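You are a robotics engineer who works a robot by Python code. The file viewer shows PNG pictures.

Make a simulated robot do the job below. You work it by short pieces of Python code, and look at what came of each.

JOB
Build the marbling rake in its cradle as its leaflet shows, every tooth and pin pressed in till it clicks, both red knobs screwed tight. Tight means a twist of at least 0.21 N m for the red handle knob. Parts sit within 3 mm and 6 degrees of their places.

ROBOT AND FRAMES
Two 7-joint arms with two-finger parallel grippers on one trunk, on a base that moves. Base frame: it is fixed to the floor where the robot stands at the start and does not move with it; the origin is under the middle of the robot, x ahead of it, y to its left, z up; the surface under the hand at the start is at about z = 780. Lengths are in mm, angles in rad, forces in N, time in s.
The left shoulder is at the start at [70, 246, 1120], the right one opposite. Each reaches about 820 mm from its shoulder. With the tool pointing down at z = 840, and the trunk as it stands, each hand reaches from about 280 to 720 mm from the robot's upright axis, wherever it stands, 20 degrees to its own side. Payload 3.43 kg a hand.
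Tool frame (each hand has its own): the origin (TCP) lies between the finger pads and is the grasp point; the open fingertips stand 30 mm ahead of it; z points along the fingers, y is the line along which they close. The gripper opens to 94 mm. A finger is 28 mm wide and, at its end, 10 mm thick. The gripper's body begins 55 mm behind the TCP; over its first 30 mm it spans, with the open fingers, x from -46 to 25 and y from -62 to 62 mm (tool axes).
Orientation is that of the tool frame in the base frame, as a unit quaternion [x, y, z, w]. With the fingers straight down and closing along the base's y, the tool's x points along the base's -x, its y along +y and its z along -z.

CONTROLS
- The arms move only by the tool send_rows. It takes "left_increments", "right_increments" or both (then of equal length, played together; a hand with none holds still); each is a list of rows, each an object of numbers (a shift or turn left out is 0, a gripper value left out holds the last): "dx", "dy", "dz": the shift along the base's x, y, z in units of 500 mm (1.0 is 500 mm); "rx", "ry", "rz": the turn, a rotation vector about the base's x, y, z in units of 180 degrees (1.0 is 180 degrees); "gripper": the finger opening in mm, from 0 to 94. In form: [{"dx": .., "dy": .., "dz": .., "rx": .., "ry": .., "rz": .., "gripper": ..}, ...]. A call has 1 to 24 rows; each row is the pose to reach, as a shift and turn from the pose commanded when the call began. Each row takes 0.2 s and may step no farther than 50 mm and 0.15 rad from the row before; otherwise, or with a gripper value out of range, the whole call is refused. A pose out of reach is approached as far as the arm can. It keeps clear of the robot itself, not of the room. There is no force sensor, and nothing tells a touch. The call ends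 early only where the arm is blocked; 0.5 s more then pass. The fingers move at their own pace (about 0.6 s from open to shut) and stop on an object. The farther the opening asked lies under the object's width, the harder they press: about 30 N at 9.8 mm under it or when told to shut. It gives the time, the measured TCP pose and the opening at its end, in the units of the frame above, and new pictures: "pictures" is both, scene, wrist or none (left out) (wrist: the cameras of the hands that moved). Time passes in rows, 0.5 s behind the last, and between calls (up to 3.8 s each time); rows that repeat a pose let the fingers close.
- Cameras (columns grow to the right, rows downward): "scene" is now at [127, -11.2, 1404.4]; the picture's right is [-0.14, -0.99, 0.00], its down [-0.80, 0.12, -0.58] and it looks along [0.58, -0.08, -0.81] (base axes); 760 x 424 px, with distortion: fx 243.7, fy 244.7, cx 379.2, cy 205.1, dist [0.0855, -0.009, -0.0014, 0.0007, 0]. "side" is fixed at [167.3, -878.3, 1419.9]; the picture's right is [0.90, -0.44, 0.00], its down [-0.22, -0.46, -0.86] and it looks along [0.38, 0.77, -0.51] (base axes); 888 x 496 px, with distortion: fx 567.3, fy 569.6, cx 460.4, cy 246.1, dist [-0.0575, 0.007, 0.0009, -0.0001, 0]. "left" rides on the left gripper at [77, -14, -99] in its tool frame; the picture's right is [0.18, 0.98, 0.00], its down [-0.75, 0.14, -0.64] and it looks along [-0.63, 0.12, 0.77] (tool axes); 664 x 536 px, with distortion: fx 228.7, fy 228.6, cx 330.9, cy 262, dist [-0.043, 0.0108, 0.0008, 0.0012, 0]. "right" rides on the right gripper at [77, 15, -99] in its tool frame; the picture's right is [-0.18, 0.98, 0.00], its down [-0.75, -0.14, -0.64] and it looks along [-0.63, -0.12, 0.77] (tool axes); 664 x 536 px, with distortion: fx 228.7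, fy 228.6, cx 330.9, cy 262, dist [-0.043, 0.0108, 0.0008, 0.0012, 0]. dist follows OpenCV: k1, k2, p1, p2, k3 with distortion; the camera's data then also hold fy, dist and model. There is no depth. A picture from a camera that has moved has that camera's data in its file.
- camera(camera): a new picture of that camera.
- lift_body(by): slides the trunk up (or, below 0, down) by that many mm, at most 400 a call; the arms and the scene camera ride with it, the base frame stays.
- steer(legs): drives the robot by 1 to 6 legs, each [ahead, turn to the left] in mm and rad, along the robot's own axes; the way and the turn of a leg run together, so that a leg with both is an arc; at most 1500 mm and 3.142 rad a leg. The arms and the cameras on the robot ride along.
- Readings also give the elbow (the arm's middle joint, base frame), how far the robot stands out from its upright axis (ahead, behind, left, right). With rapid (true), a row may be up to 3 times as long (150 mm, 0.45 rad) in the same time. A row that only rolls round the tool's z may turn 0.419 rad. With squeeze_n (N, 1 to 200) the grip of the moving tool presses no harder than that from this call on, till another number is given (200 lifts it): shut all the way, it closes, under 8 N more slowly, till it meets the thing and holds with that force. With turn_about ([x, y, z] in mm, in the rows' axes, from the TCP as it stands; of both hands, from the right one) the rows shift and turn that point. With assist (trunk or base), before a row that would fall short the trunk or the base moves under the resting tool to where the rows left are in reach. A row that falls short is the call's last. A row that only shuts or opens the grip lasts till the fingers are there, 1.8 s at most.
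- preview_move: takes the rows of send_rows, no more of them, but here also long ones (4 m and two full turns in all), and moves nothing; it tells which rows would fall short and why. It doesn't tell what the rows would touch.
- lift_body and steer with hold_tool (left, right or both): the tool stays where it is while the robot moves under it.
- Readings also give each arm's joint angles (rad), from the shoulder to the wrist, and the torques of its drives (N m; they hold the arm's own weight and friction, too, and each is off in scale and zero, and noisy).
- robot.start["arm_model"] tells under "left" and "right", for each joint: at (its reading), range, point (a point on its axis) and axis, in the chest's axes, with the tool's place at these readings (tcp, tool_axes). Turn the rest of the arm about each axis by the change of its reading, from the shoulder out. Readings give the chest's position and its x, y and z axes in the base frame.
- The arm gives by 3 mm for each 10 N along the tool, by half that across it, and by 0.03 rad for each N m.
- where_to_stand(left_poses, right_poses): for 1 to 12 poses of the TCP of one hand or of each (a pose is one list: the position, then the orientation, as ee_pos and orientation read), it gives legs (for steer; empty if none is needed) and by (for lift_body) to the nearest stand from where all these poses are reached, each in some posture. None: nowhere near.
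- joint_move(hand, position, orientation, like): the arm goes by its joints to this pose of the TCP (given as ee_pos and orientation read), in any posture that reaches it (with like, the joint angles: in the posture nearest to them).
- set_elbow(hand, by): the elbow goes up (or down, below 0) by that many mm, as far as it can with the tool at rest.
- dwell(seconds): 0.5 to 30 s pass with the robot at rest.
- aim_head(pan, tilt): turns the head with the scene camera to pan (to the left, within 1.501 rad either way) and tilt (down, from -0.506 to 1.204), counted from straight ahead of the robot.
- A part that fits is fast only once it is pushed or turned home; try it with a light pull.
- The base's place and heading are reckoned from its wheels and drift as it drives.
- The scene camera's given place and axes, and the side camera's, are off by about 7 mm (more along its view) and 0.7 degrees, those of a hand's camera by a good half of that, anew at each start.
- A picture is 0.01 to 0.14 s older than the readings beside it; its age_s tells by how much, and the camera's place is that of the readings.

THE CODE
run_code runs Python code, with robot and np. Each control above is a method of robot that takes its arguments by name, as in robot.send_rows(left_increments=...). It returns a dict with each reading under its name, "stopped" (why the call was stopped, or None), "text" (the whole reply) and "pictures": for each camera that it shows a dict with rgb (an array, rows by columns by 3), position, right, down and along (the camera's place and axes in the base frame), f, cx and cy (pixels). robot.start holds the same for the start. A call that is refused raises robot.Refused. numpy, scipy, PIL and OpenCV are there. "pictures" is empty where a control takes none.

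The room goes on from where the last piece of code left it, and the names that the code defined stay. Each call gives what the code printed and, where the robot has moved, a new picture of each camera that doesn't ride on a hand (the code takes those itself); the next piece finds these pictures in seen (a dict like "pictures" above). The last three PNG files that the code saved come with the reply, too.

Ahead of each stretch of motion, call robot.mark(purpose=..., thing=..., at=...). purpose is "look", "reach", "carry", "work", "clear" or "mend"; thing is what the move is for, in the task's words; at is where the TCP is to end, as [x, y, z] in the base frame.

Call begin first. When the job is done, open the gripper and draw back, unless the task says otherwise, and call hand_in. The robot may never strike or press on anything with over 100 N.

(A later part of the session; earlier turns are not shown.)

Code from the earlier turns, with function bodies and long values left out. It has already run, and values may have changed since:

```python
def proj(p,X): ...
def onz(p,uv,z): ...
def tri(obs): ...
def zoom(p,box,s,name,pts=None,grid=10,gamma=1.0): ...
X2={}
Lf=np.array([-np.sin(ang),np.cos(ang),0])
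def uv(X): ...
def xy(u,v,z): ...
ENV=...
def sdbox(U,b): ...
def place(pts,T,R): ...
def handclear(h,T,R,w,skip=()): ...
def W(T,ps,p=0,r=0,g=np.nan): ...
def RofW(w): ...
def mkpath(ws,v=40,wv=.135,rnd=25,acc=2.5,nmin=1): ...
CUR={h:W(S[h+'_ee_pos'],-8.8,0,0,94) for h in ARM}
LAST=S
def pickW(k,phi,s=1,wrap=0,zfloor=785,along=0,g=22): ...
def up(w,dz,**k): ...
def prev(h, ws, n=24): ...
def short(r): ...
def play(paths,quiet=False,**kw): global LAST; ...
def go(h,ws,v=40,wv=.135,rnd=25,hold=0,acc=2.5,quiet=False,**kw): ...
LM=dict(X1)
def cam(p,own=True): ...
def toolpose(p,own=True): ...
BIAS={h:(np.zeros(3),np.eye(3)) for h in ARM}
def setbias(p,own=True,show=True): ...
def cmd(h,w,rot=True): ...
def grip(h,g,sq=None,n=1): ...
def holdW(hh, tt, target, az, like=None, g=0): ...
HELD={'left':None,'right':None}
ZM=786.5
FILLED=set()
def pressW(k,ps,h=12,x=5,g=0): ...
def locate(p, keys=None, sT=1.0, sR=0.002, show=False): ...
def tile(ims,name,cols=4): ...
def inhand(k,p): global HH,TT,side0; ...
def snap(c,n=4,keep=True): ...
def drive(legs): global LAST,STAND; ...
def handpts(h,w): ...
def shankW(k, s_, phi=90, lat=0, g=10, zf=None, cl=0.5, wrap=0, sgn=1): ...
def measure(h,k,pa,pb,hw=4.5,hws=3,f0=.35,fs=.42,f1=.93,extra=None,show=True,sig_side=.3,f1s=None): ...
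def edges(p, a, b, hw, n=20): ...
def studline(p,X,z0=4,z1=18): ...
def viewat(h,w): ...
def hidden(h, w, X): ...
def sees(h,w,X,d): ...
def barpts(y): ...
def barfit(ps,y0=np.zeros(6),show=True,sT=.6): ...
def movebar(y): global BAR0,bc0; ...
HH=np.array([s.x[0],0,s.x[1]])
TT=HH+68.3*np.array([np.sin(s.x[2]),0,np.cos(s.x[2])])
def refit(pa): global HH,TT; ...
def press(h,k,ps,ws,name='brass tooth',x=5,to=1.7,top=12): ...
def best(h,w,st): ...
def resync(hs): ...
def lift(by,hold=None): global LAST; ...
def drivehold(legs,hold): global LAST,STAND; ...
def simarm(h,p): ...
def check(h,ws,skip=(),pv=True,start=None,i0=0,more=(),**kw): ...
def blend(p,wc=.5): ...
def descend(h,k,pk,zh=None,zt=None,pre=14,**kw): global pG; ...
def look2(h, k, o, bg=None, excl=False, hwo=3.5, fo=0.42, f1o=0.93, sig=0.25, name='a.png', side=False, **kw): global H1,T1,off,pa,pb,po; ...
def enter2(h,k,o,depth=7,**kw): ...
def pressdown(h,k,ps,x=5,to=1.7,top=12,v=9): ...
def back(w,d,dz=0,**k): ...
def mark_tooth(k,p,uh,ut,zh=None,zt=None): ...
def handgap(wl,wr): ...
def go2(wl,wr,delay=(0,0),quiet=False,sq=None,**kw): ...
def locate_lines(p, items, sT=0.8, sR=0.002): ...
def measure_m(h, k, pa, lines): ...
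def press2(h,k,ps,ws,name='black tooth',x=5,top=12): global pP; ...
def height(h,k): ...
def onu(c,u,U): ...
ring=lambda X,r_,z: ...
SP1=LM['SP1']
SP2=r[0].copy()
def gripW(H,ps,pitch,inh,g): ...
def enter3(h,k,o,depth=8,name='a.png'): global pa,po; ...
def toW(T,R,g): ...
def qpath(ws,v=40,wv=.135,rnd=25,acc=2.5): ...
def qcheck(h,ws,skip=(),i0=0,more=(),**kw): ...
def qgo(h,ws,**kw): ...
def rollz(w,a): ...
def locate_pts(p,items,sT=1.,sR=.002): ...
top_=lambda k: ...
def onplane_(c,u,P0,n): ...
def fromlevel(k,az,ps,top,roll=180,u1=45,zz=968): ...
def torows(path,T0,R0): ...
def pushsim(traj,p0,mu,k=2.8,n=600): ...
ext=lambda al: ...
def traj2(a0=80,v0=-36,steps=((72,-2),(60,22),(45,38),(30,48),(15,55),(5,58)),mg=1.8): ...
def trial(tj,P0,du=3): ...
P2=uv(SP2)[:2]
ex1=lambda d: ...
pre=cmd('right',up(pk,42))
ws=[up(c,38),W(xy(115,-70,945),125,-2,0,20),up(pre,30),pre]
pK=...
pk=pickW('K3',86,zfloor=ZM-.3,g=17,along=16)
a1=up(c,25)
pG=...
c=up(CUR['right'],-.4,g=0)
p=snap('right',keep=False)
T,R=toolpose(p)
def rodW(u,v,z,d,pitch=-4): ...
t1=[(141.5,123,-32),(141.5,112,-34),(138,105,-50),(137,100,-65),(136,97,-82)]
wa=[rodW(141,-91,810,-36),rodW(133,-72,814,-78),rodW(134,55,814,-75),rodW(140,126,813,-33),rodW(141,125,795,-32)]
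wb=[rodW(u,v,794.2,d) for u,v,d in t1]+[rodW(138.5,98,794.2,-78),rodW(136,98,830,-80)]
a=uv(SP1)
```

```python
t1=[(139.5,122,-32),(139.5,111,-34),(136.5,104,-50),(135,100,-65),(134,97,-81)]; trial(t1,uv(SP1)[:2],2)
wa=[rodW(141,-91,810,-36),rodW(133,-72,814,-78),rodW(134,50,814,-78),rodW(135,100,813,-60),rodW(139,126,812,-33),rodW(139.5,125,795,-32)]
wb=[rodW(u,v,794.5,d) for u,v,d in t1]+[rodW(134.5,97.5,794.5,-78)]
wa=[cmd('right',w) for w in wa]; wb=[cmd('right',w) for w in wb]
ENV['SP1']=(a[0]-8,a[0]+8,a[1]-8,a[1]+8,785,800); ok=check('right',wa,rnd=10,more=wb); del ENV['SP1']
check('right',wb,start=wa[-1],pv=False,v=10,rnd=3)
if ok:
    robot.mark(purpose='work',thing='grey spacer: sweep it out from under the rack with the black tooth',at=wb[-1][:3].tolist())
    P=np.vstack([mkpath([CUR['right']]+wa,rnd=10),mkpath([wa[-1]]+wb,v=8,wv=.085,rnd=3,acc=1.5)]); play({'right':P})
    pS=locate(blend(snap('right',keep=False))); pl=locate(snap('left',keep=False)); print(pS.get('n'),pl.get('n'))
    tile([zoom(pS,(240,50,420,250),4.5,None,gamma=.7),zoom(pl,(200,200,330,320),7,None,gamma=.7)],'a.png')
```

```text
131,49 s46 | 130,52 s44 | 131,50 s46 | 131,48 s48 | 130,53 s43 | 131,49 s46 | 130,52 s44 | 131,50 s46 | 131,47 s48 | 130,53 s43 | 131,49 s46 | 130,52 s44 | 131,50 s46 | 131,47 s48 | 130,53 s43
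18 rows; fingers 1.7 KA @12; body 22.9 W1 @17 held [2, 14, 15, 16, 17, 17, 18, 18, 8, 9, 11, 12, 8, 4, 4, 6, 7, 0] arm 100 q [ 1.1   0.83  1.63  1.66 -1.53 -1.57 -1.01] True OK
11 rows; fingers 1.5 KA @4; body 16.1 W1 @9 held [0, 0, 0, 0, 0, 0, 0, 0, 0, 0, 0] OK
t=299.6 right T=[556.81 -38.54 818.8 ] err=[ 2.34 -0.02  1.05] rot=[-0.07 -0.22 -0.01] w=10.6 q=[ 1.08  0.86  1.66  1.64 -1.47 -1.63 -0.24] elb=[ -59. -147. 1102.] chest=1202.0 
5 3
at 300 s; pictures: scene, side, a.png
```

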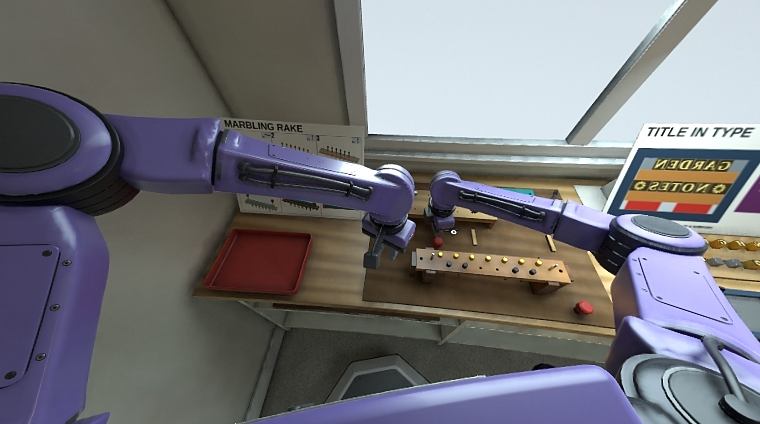

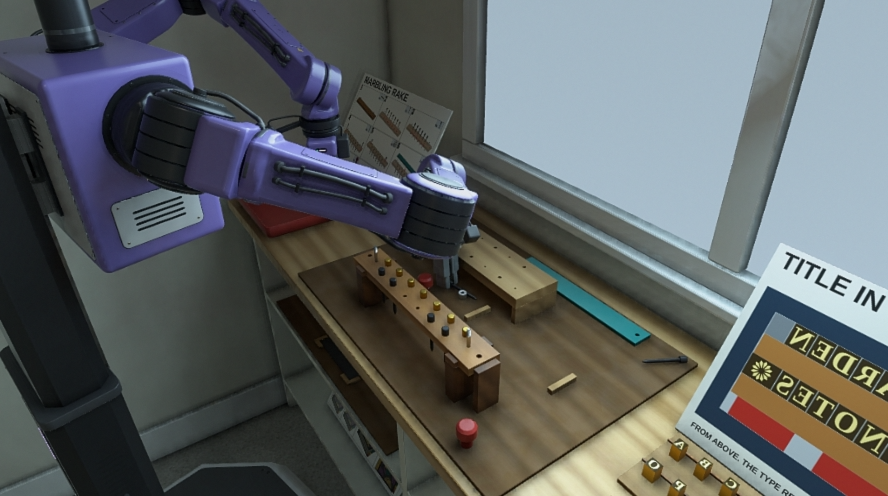

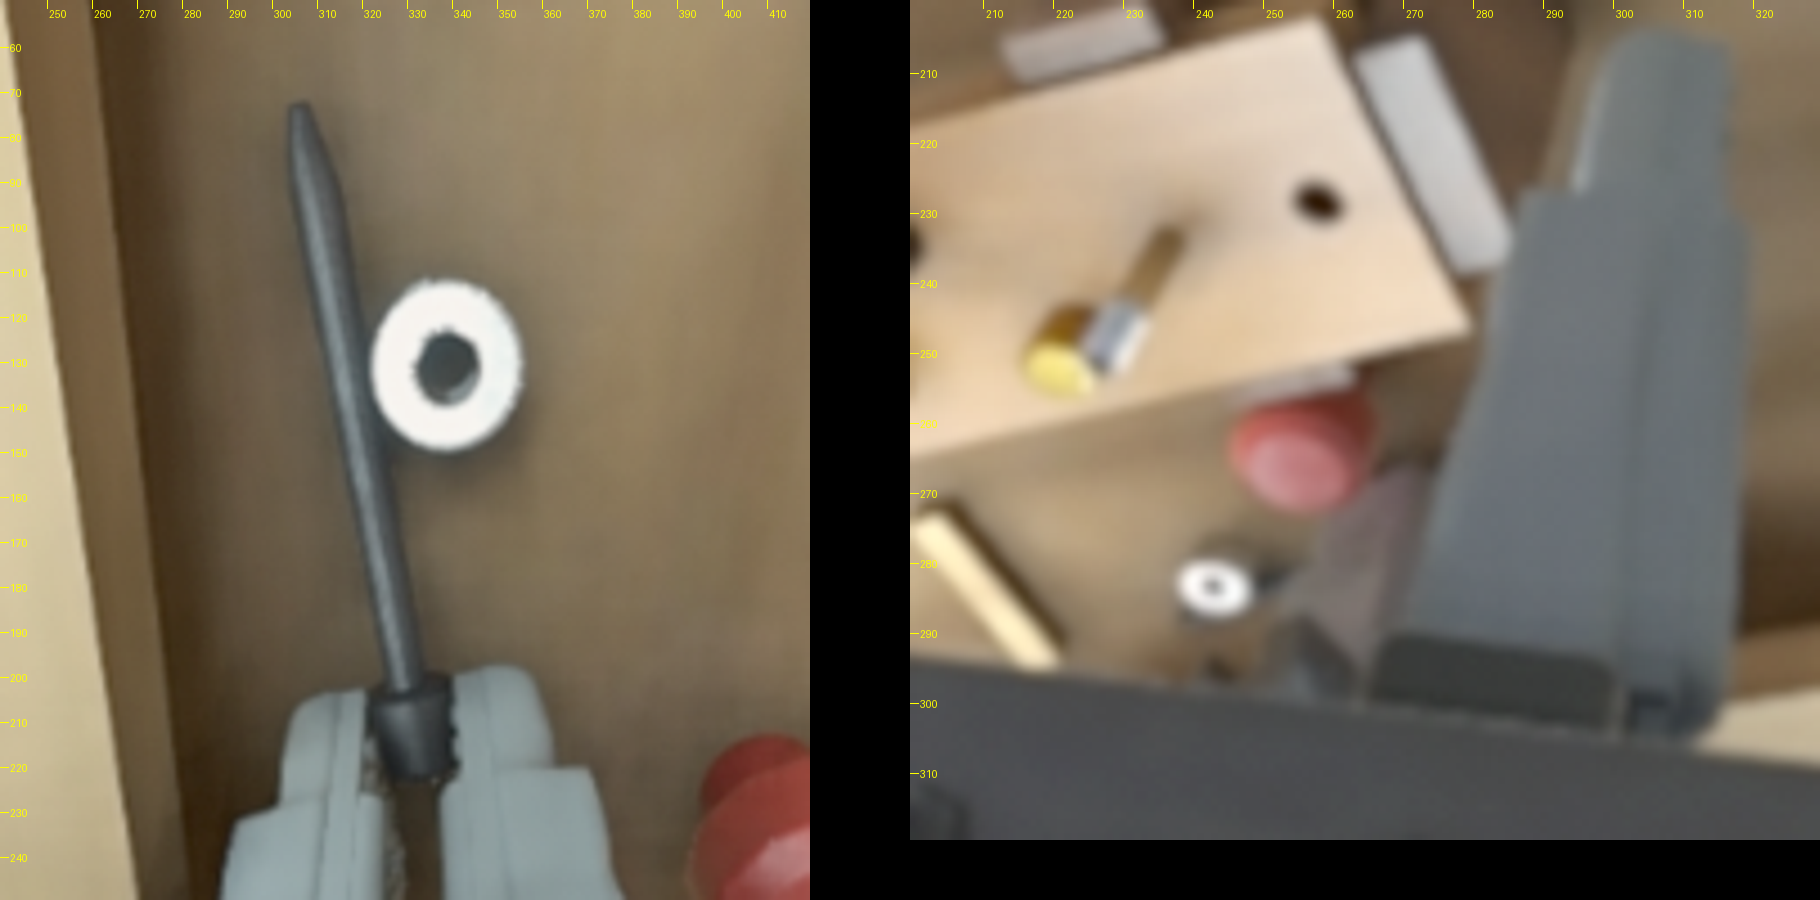

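```python
SP1=onz(cam(pS),np.array([338.7,130.8]),800.); print(uv(SP1), np.linalg.norm(onz(cam(pS),np.array([322.,131]),800.)-onz(cam(pS),np.array([355.7,131]),800.))); a=uv(SP1); ENV['SP1']=(a[0]-8,a[0]+8,a[1]-8,a[1]+8,785,800)
print(uv(tri([(cam(pS),(338.7,130.8)),(cam(pl),(243.1,283.3))])[0]))
setbias(pS)
rw=lambda u,v,al,z=800.4:rodW(u,v,z,al-270,1)
def umin(al,mg=1.8):
    w=rw(300,0,al); return 300-(min(sdbox(uv(place(handpts('right',11)[0],w[:3],RofW(w))[:,:3]),ENV['rack']))-mg)
sw=[(82,-35),(78,-18),(72,4),(62,26),(50,44),(38,60),(26,70),(17,74)]
tj=[(umin(al),v,90+al) for al,v in sw]; print(np.round(tj,1)); trial(tj,P2)
for n in range(3,9): print(pushsim(tj[:n],P2,.5)[0].round(),pushsim(tj[:n],P2+[4,-3],.5)[0].round())
en=[(290,-92,12),(292.5,-86,27),(290.5,-70,48),(281,-50,68)]
a=uv(SP2); ENV['SP2']=(a[0]-8,a[0]+8,a[1]-8,a[1]+8,785,800)
wa=[rodW(134,95,872,-80),rodW(215,-10,880,-170,0),rw(288,-92,12,872),rw(290,-92,12,812)]
wb=[rw(*e) for e in en]+[rw(tj[0][0],tj[0][1],82)]; wc=[rw(u,v,d-90) for u,v,d in tj[1:]]
check('right',[cmd('right',w) for w in wa],rnd=15,more=wb+wc); check('right',wb,start=wa[-1],pv=False,v=12,rnd=4); del ENV['SP2']
check('right',wc,start=wb[-1],pv=False,v=10,rnd=3,skip=('teal',))
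```

```text
[133.81  52.97 800.  ] 16.066175101218757
[133.82  53.12 799.01]
bias [1.72 0.22 1.45] [-0.05 -0.15 -0.48] true-reading [-0.62  0.25  0.41]
[[273.9 -35.  172. ]
 [275.4 -18.  168. ]
 [277.4   4.  162. ]
 [280.5  26.  152. ]
 [283.6  44.  140. ]
 [285.8  60.  128. ]
 [287.1  70.  116. ]
 [287.4  74.  107. ]]
286,114 s54 | 285,118 s57 | 285,117 s56 | 287,111 s50 | 281,132 s60 | 286,115 s54 | 285,119 s57 | 285,118 s56 | 287,112 s50 | 281,132 s60 | 286,115 s54 | 285,119 s57 | 285,118 s56 | 287,112 s50 | 281,132 s60
[231.  30.] [235.  29.]
[241.  59.] [245.  57.]
[254.  83.] [257.  80.]
[267. 101.] [270.  97.]
[279. 111.] [281. 107.]
[286. 115.] [287. 111.]
29 rows; fingers 5.2 rack @0; body 15.2 sill @28 held [-3, 12, 19, 28, 27, 25, 24, 24, 25, 25, 26, 26, 26, 26, 25, 24, 23, 22, 22, 21, 20, 19, 18, 18, 17, 17, 8, 14, 9] arm 36 q [ 1.25  0.75  1.6   0.66 -1.14 -1.5   1.94] True OK
13 rows; fingers 1.8 rack @12; body 8.3 sill @4 held [8, 2, 0, 0, 0, 0, 0, 0, 2, 2, 2, 2, 2] OK
15 rows; fingers 1.7 rack @5; body 13.6 sill @11 held [2, 2, 2, 2, 2, 2, 2, 2, 2, 2, 2, 2, 2, 2, 2] OK
at 300 s; pictures: scene, side
```

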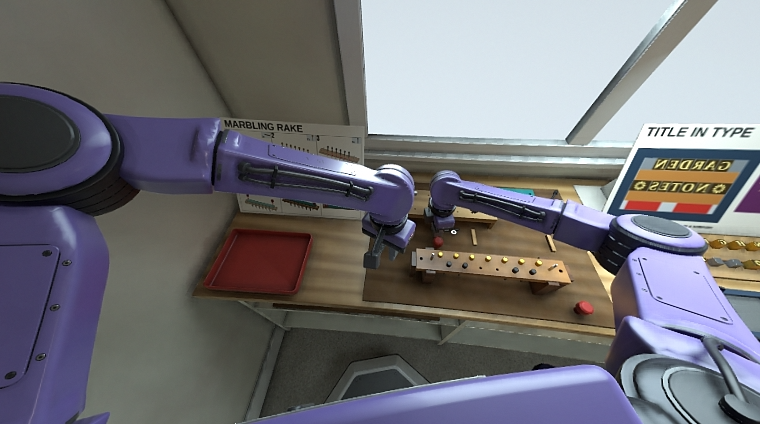

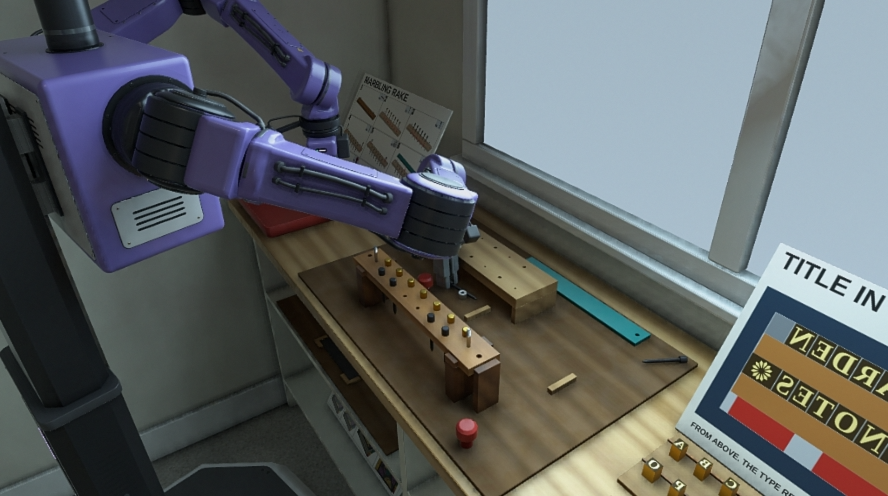

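```python
wa=[rodW(135,96,872,-78),rodW(215,-10,882,-170,0),rw(287,-92,12,874),rw(289,-92,12,812)]
if check('right',[cmd('right',w) for w in wa],rnd=15,i0=2):
    robot.mark(purpose='work',thing='grey spacer: sweep the second one out from under the rack with the black tooth',at=wc[-1][:3].tolist())
    go('right',[cmd('right',w) for w in wa],rnd=15)
    pS=locate(blend(snap('right',keep=False))); print(list(pS['obs'])); setbias(pS); T,R=toolpose(pS); print(uv(T+R@HH),uv(T+R@TT))
    pts=[T+R@HH,T+R@TT,xy(262.3,-68,843.3),xy(262.3,0,843.3),xy(262.3,-68,ZM),xy(262.3,-58.5,ZM),xy(291.5,-50,794.6),xy(291.3,0,794.6),xy(334.5,-50,794.6),SP2]
    zoom(pS,(150,0,500,280),4,'a.png',pts=proj(cam(pS),pts),gamma=.6)
```

```text
30 rows; fingers 12.1 teal @29; body 16.2 sill @29 held [-3, 11, 16, 26, 27, 25, 24, 25, 25, 26, 27, 27, 28, 28, 28, 27, 26, 25, 24, 23, 23, 22, 21, 20, 20, 19, 18, 7, 13, 10] arm 37 q [ 1.25  0.76  1.59  0.67 -1.14 -1.5   1.94] True OK
t=306.8 right T=[ 741.95 -218.97  839.8 ] err=[0.2  0.29 2.67] rot=[ 0.11 -0.1   0.08] w=10.6 q=[ 1.26  0.77  1.56  0.69 -1.12 -1.49  1.95] elb=[ -33. -123. 1132.] chest=1201.4 
['F8']
bias [0.25 0.15 2.38] [ 0.11 -0.1   0.08] true-reading [ 0.05 -0.15 -0.28]
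[287.45 -91.79 812.95] [272.8  -25.99 804.06]
at 307 s; pictures: scene, side, a.png
```

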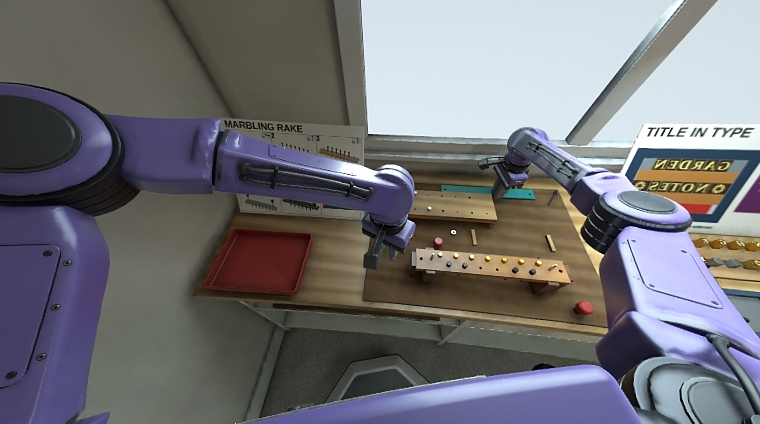

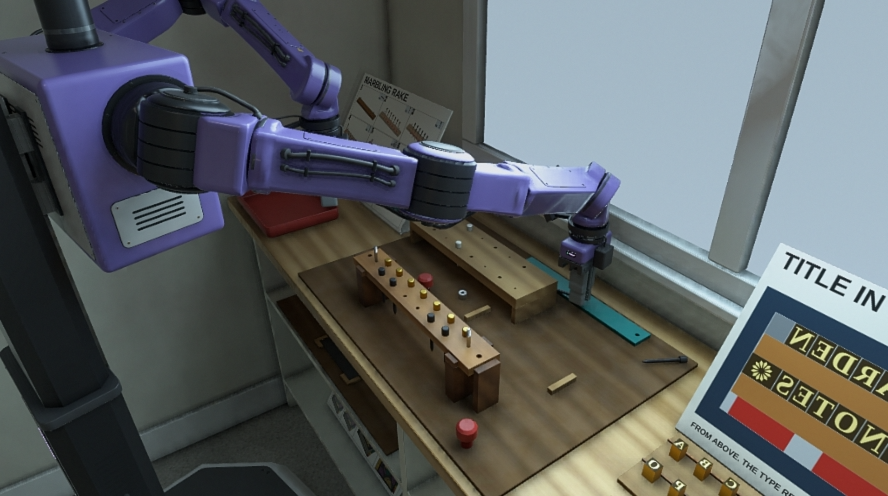

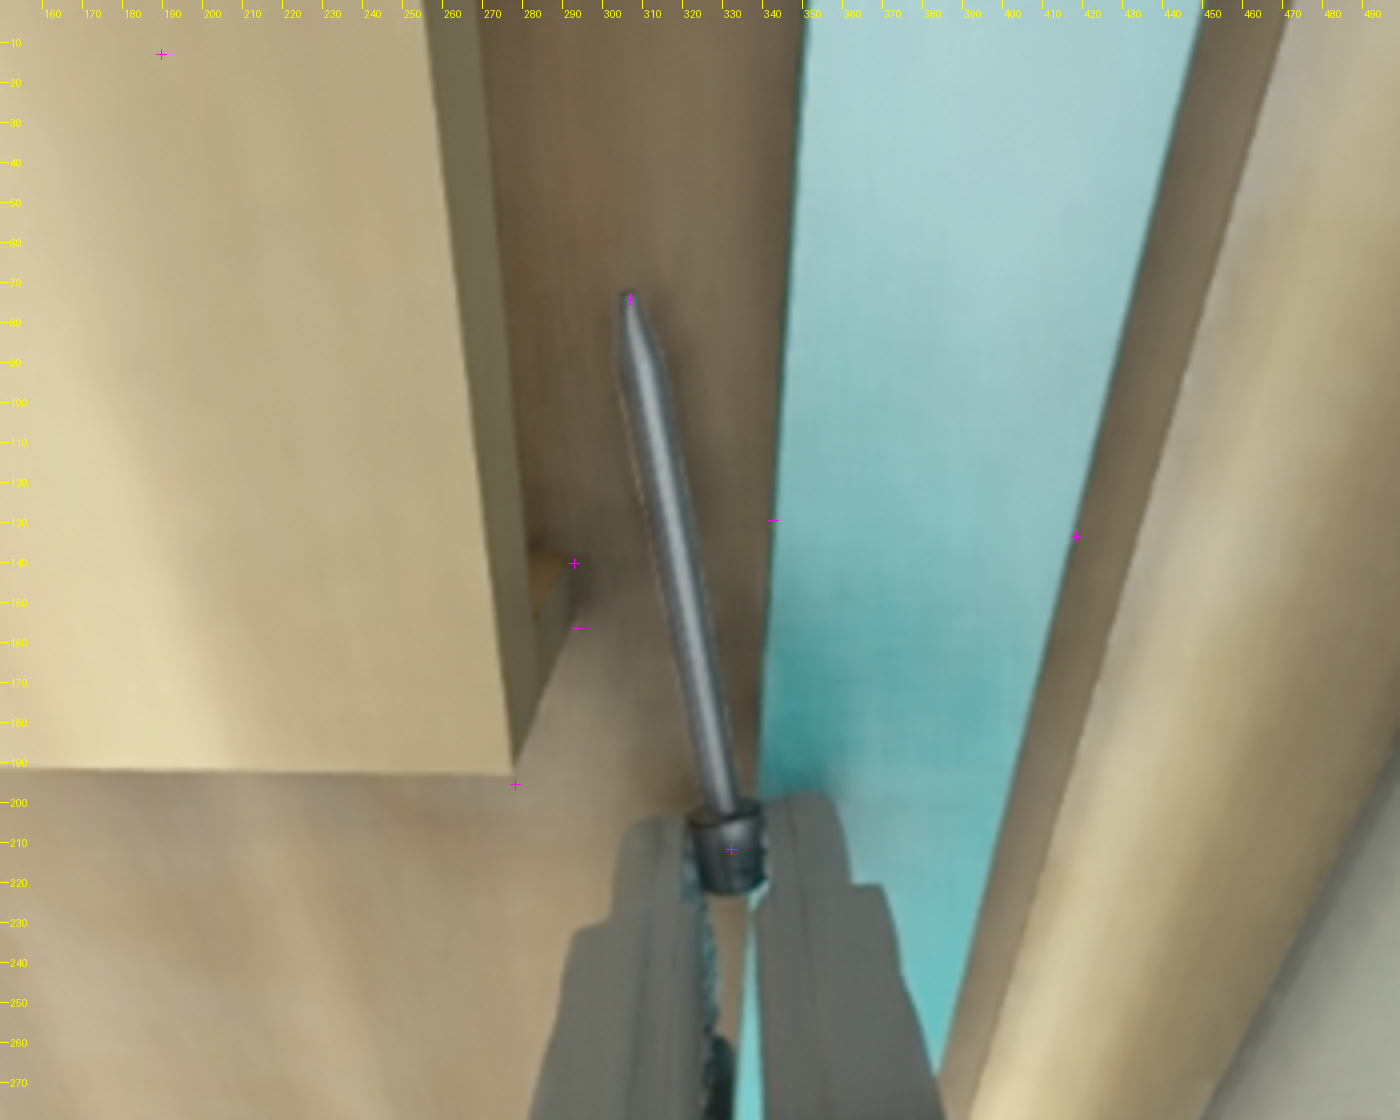

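```python
BIAS['right']=(np.array([.4,-.3,2.1]),BIAS['right'][1])
en=[(289.5,-91,14,803),(292,-86,27,802.3),(290,-70,48,802.3),(281,-50,68,801.5)]
wb=[cmd('right',rw(*e)) for e in en]+[cmd('right',rw(tj[0][0],tj[0][1],82,800.9))]; wc=[cmd('right',rw(u,v,d-90,800.9)) for u,v,d in tj[1:]]
wc.append(cmd('right',rw(tj[-1][0]-.5,tj[-1][1]-2,20,801.2)))
if short(prev('right',wb+wc))=='OK':
    P=np.vstack([mkpath([CUR['right']]+wb,v=13,wv=.11,rnd=4,acc=1.5),mkpath([wb[-1]]+wc,v=8,wv=.075,rnd=3,acc=1.5)]); print(len(P)); play({'right':P})
    pS=locate(blend(snap('right',keep=False))); print(list(pS['obs'])); setbias(pS)
    zoom(pS,(200,0,460,260),4,'a.png',gamma=.6)
```

```text
35
t=314.6 right T=[718.6 -56.7 827.5] err=[ 1.7  -0.17  1.81] rot=[ 0.11  0.23 -0.24] w=10.6 q=[ 1.29  0.51  1.51  0.71 -1.16 -1.49  2.12] elb=[ -10.  -48. 1122.] chest=1200.3 
['F5', 'F6', 'F7', 'B4', 'B6']
bias [1.94 0.32 2.07] [ 0.12  0.26 -0.67] true-reading [0.24 0.49 0.26]
at 315 s; pictures: scene, side, a.png
```

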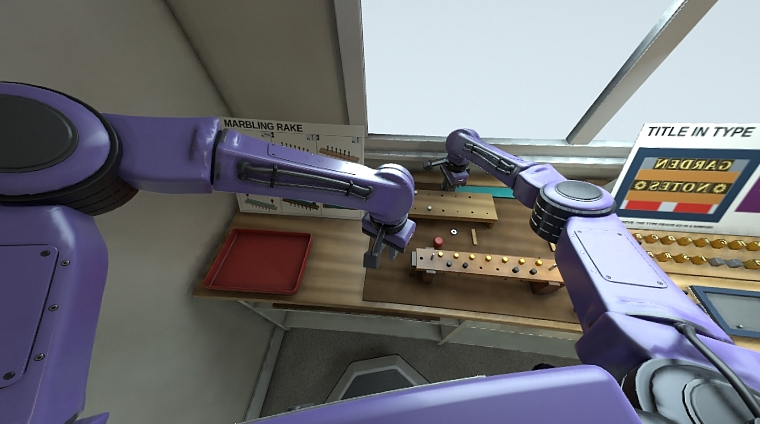

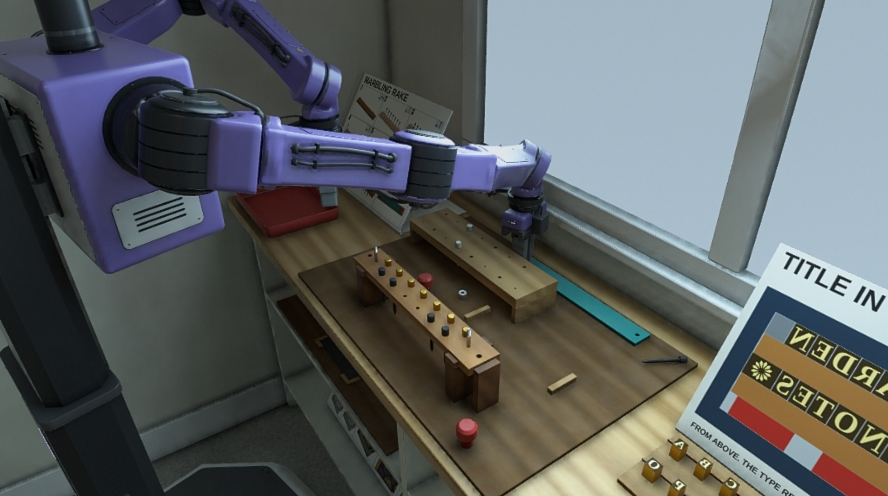

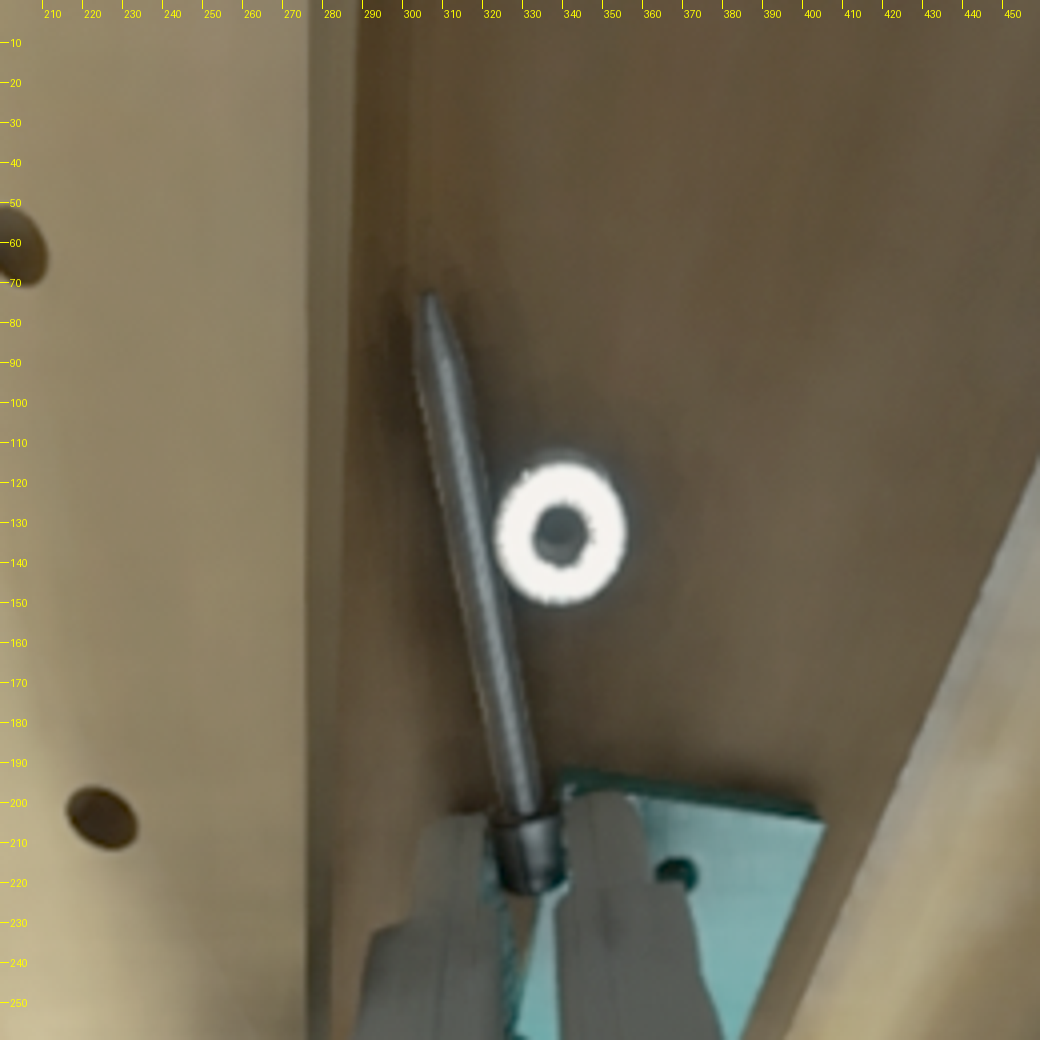

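```python
SP2=onz(cam(pS),np.array([339.7,132.8]),799.2); print(uv(SP2)); a=uv(SP2); ENV['SP2']=(a[0]-8,a[0]+8,a[1]-8,a[1]+8,785,799.5)
BIAS['right']=(np.array([1.,0,2.]),np.eye(3))
for az in (42,50,58):
    iw=cmd('right',holdW(HH,TT,LM['L3']+[0,0,9],az),rot=False); lo=up(iw,-37,g=22); print(az,handclear('right',lo[:3],RofW(lo),22))
    ws=[cmd('right',rw(287,71,20,815)),cmd('right',rw(289,70,11,828)),cmd('right',rw(285,68,11,878)),W(xy(200,20,945),-10,10,0,0),W(xy(115,-5,995),az+5,45,0,0),W(xy(30,5,1000),az,83,0,0),up(iw,30),iw]
    check('right',ws,rnd=12,i0=2,more=[lo])
```

```text
[285.06 115.64 799.2 ]
42 ((np.float64(19.6), 'hS4'), (np.float64(30.6), 'hL5'))
31 rows; fingers 6.0 rack @2; body 26.5 sill @2 held [1, 9, 10, 18, 24, 28, 31, 35, 38, 42, 45, 49, 55, 60, 64, 69, 73, 77, 82, 81, 80, 79, 72, 64, 58, 52, 49, 34, 31, 15, 7] arm 38 q [ 1.77  2.53  0.57  2.41 -0.05 -0.52 -2.17] True OK
50 ((np.float64(19.6), 'hS4'), (np.float64(23.1), 'hL5'))
31 rows; fingers 7.2 rack @2; body 28.1 sill @2 held [1, 9, 10, 20, 25, 28, 32, 35, 39, 42, 46, 51, 57, 61, 65, 69, 73, 77, 81, 83, 83, 82, 77, 67, 59, 52, 48, 35, 31, 15, 7] arm 38 q [ 1.85  2.53  0.61  2.34 -0.26 -0.7  -1.84] True OK
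58 ((np.float64(20.0), 'hS4'), (np.float64(19.9), 'hL5'))
32 rows; fingers 7.3 rack @2; body 27.8 sill @2 held [1, 9, 10, 20, 25, 28, 32, 35, 39, 42, 46, 50, 57, 60, 64, 68, 71, 74, 77, 81, 84, 85, 85, 80, 69, 60, 52, 46, 34, 31, 15, 7] arm 38 q [ 1.79  2.35  0.67  2.26 -0.07 -0.81 -1.91] True OK
at 315 s; pictures: scene, side
```

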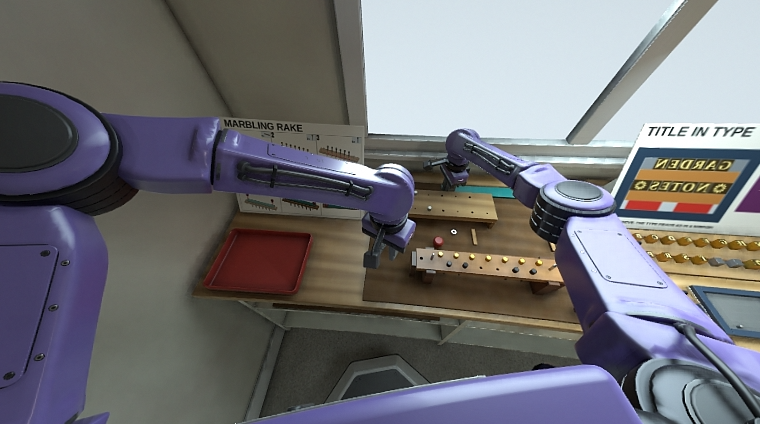

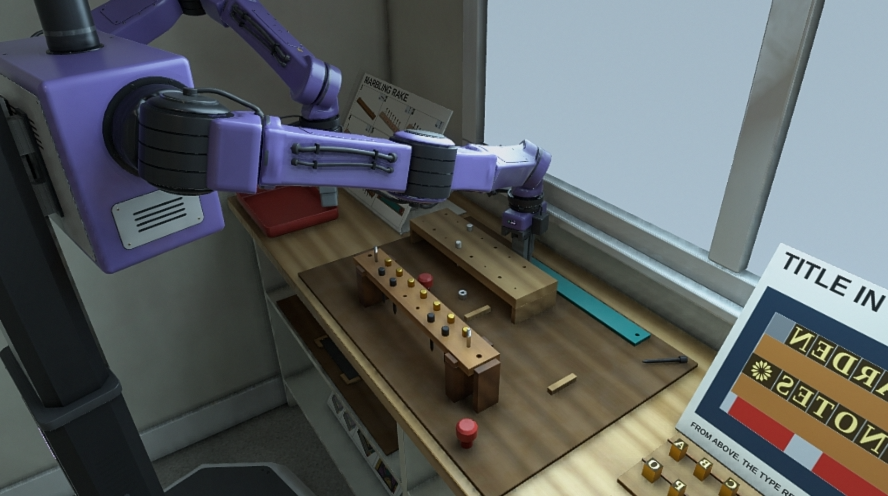

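```python
az=52; iw=cmd('right',holdW(HH,TT,LM['L3']+[0,0,9],az),rot=False)
ws=[cmd('right',rw(287,71,20,815)),cmd('right',rw(289,70,11,828)),cmd('right',rw(285,68,11,878)),W(xy(200,20,945),-10,10,0,0),W(xy(115,-5,995),az+5,45,0,0),W(xy(30,5,1000),az,83,0,0),up(iw,30),iw]
if check('right',ws,rnd=12,i0=2,more=[up(iw,-37)]):
    robot.mark(purpose='carry',thing='black tooth to its hole in the bar',at=iw[:3].tolist())
    go('right',ws,rnd=12)
    pa=blend(snap('right',keep=False)); po=locate(snap('left',keep=False)); print(po.get('n')); T,R=toolpose(pa)
    pts=[T+R@HH,T+R@TT,LM['L3']]+[top_(k) for k in('L2','L5','S2','S3','S4','S5')]; print(T+R@TT-LM['L3']); print(proj(cam(pa),pts).round(1).tolist(),proj(cam(po),pts).round(1).tolist())
    tile([zoom(pa,(220,30,400,230),5,None,pts=proj(cam(pa),pts),gamma=.7),zoom(po,(85,225,185,315),10,None,pts=proj(cam(po),pts))],'a.png')
```

```text
32 rows; fingers 6.2 rack @2; body 26.6 sill @2 held [1, 9, 10, 19, 24, 28, 31, 35, 38, 42, 45, 49, 55, 60, 63, 67, 71, 75, 78, 82, 84, 83, 83, 76, 66, 58, 51, 47, 34, 31, 15, 7] arm 38 q [ 1.87  2.53  0.62  2.32 -0.29 -0.75 -1.79] True OK
t=322.1 right T=[ 415.47 -173.58  959.3 ] err=[ 0.3  -0.32  1.57] rot=[-0.22  0.12  0.11] w=10.6 q=[ 1.79  2.45  0.65  2.33 -0.14 -0.7  -1.93] elb=[-436. -232. 1129.] chest=1198.2 
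3
[-0.91 -0.44  8.72]
[[332.3, 211.9], [307.1, 74.3], [301.6, 50.8], [355.3, 80.0], [101.0, 101.5], [343.1, 87.5], [302.6, 91.6], [244.7, 98.0], [156.6, 109.0]] [[86.3, 297.2], [133.7, 252.3], [139.3, 248.4], [161.3, 247.4], [80.4, 268.0], [189.9, 260.0], [161.5, 266.6], [134.8, 272.9], [109.7, 278.8]]
at 322 s; pictures: scene, side, a.png
```

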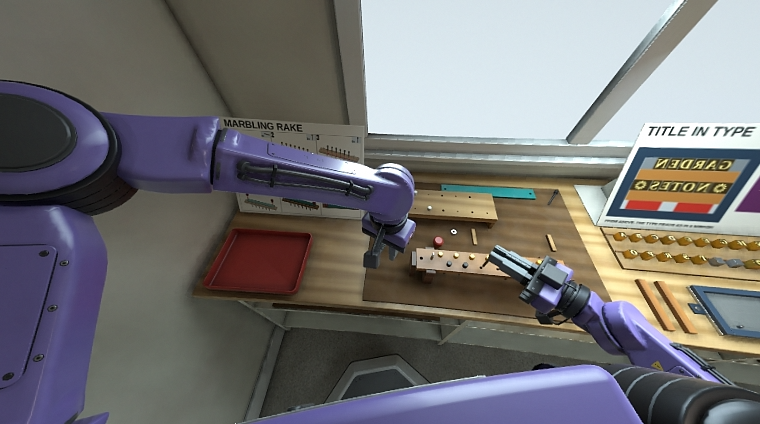

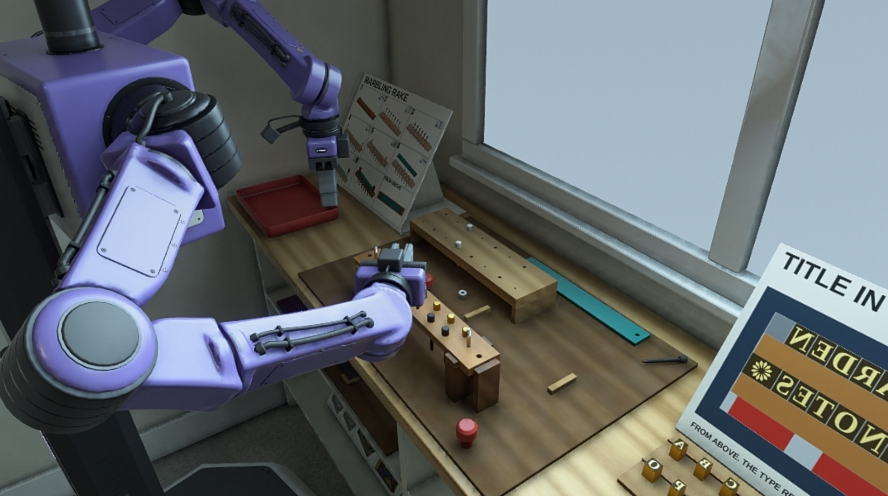

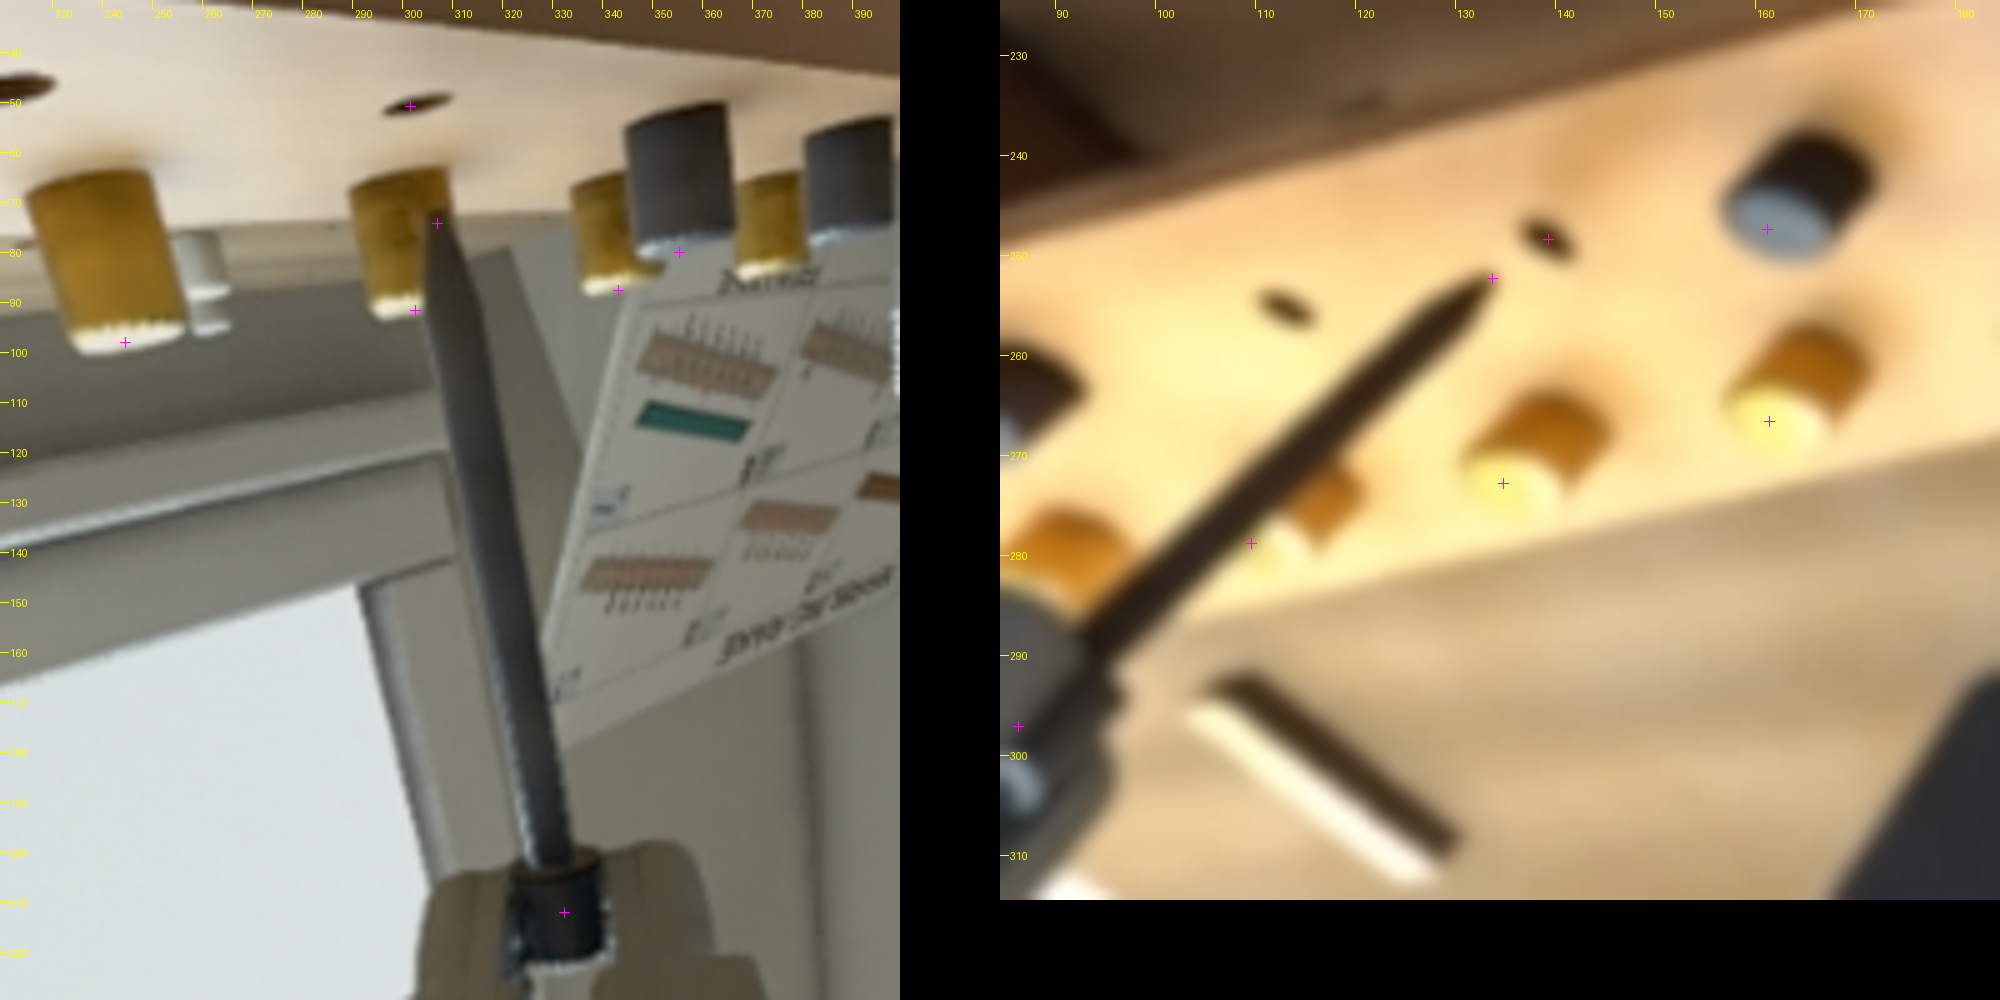

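```python
pa['obs']['L3']=np.array([303.,50.4])
off,H1,T1=measure_m('right','L3',pa,[(pa,(329.8,200),.1,(306.7,72.5),1.,.2),(po,(95,287.7),.2,(133.6,252.1),1.,.3)])
if np.linalg.norm(off[:2])<3: enter3('right','L3','left',depth=8)
```

```text
tip shift [ 0.26 -0.87] head shift [ 0.22 -1.46] tip-hole [-0.65 -1.3   8.72] lean [-0.08  0.28]
t=323.6 right T=[ 416.35 -171.87  942.2 ] err=[0.54 0.09 1.19] rot=[-0.19  0.23 -0.01] w=10.6 q=[ 1.81  2.4   0.59  2.28 -0.06 -0.69 -2.03] elb=[-421. -238. 1132.] chest=1201.2
at 324 s; pictures: scene, side, a.png
```

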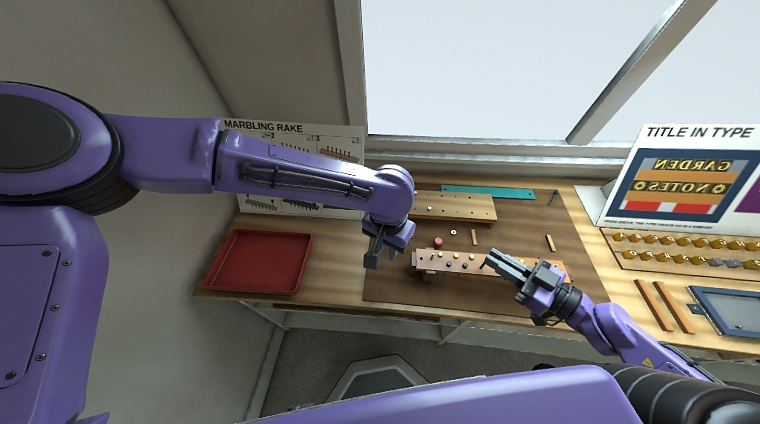

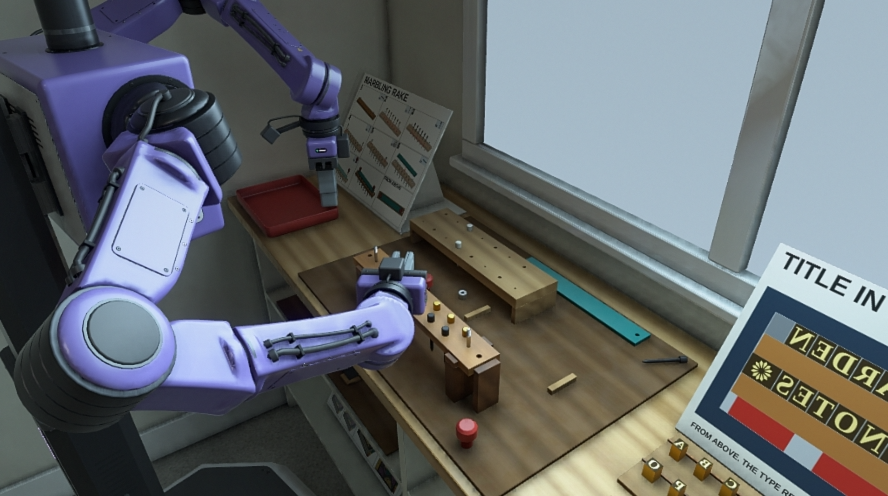

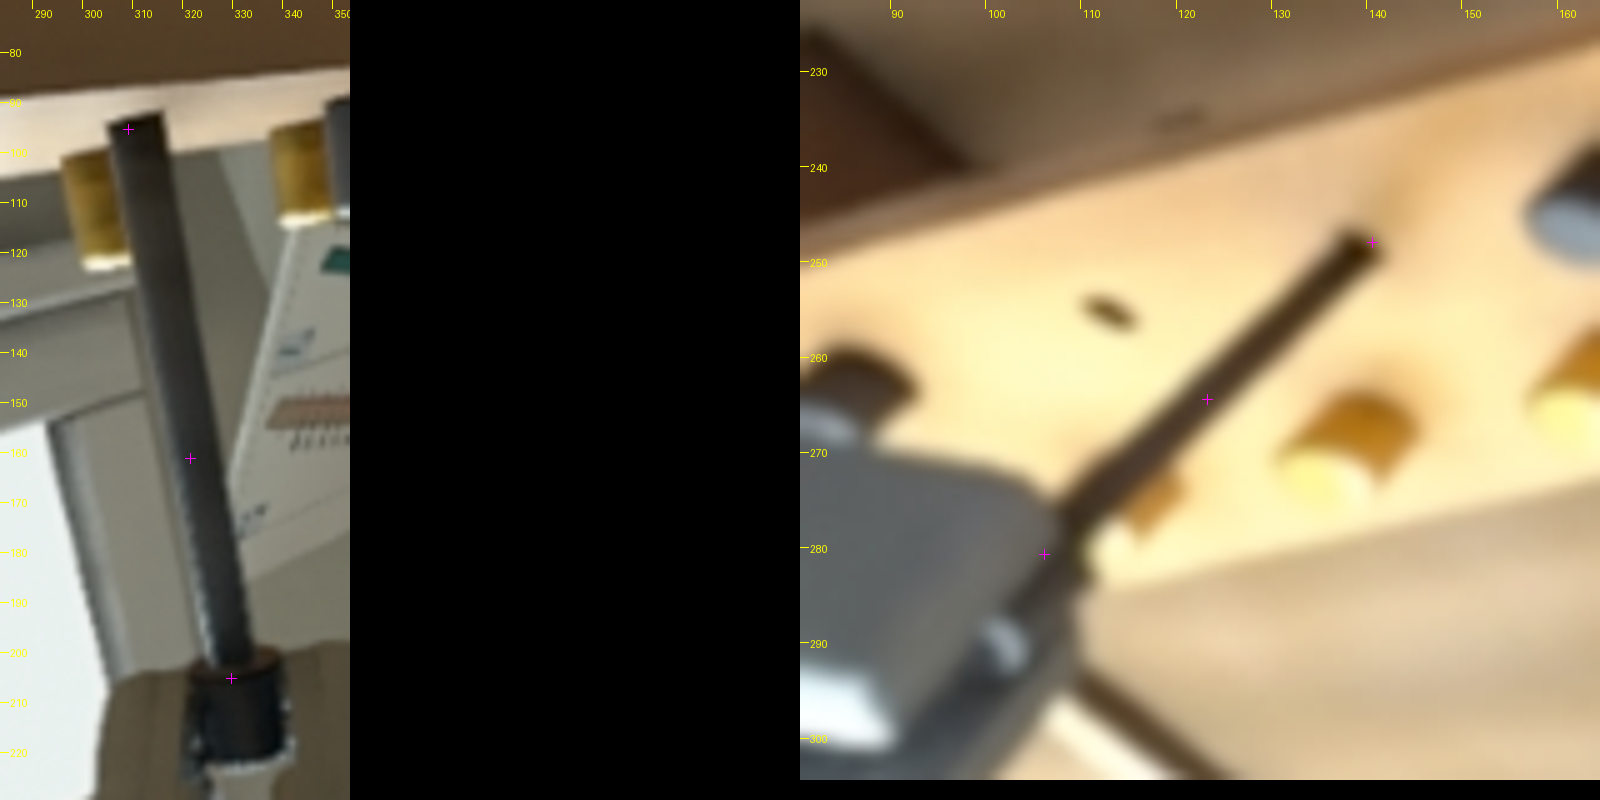

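```python
def feedopen(h,k,feed,g=24):
    c=up(CUR[h],-feed); cl=handclear(h,c[:3]+BIAS[h][0],RofW(c),g); print(cl); assert min(cl)[0]>2
    p=mkpath([CUR[h],c],v=10,acc=1.5); play({h:np.vstack([p,p[-1:]])},quiet=True); grip(h,g); HELD[h]=None; FILLED.add(k)
feedopen('right','L3',20)
p1=snap('right',keep=False); zoom(p1,(240,60,400,250),4.5,'a.png',gamma=.7)
c=CUR['right']; ENV['tmp']=tuple(np.repeat(uv(LM['L3']),2)+[-6,6,-6,6,0,48]); a=uv(LM['L3'])
for ps,azm,u1 in ((60,70,10),(60,75,30),(50,65,40)):
    pw=cmd('right',pressW('L3',ps,54)); ws=[up(c,28),W(xy(a[0]+u1-8,a[1]-22,968),azm,48,0,10),up(pw,12),pw]; check('right',ws,i0=1,rnd=12,more=[pressW('L3',ps,0)])
```

```text
((np.float64(21.9), 'hS4'), (np.float64(23.1), 'hL5'))
t=325.6 right T=[ 416.16 -172.28  923.7 ] err=[ 0.34 -0.32  2.69] rot=[-0.22  0.11 -0.11] w=23.9 q=[ 1.87  2.4   0.51  2.22 -0.07 -0.71 -2.07] elb=[-419. -237. 1115.] chest=1201.1 
15 rows; fingers 4.0 tmp @14; body 48.0 hL5 @1 arm 81 q [ 0.42  1.52  2.52  2.41 -1.2  -1.78  0.62] True OK
16 rows; fingers 4.0 tmp @15; body 47.2 hL5 @1 arm 80 q [ 0.61  1.53  2.32  2.41 -1.2  -1.76  0.61] True OK
15 rows; fingers 4.0 tmp @14; body 47.8 hL5 @1 arm 81 q [ 0.42  1.52  2.52  2.41 -1.2  -1.78  0.79] True OK
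at 326 s; pictures: scene, side, a.png
```

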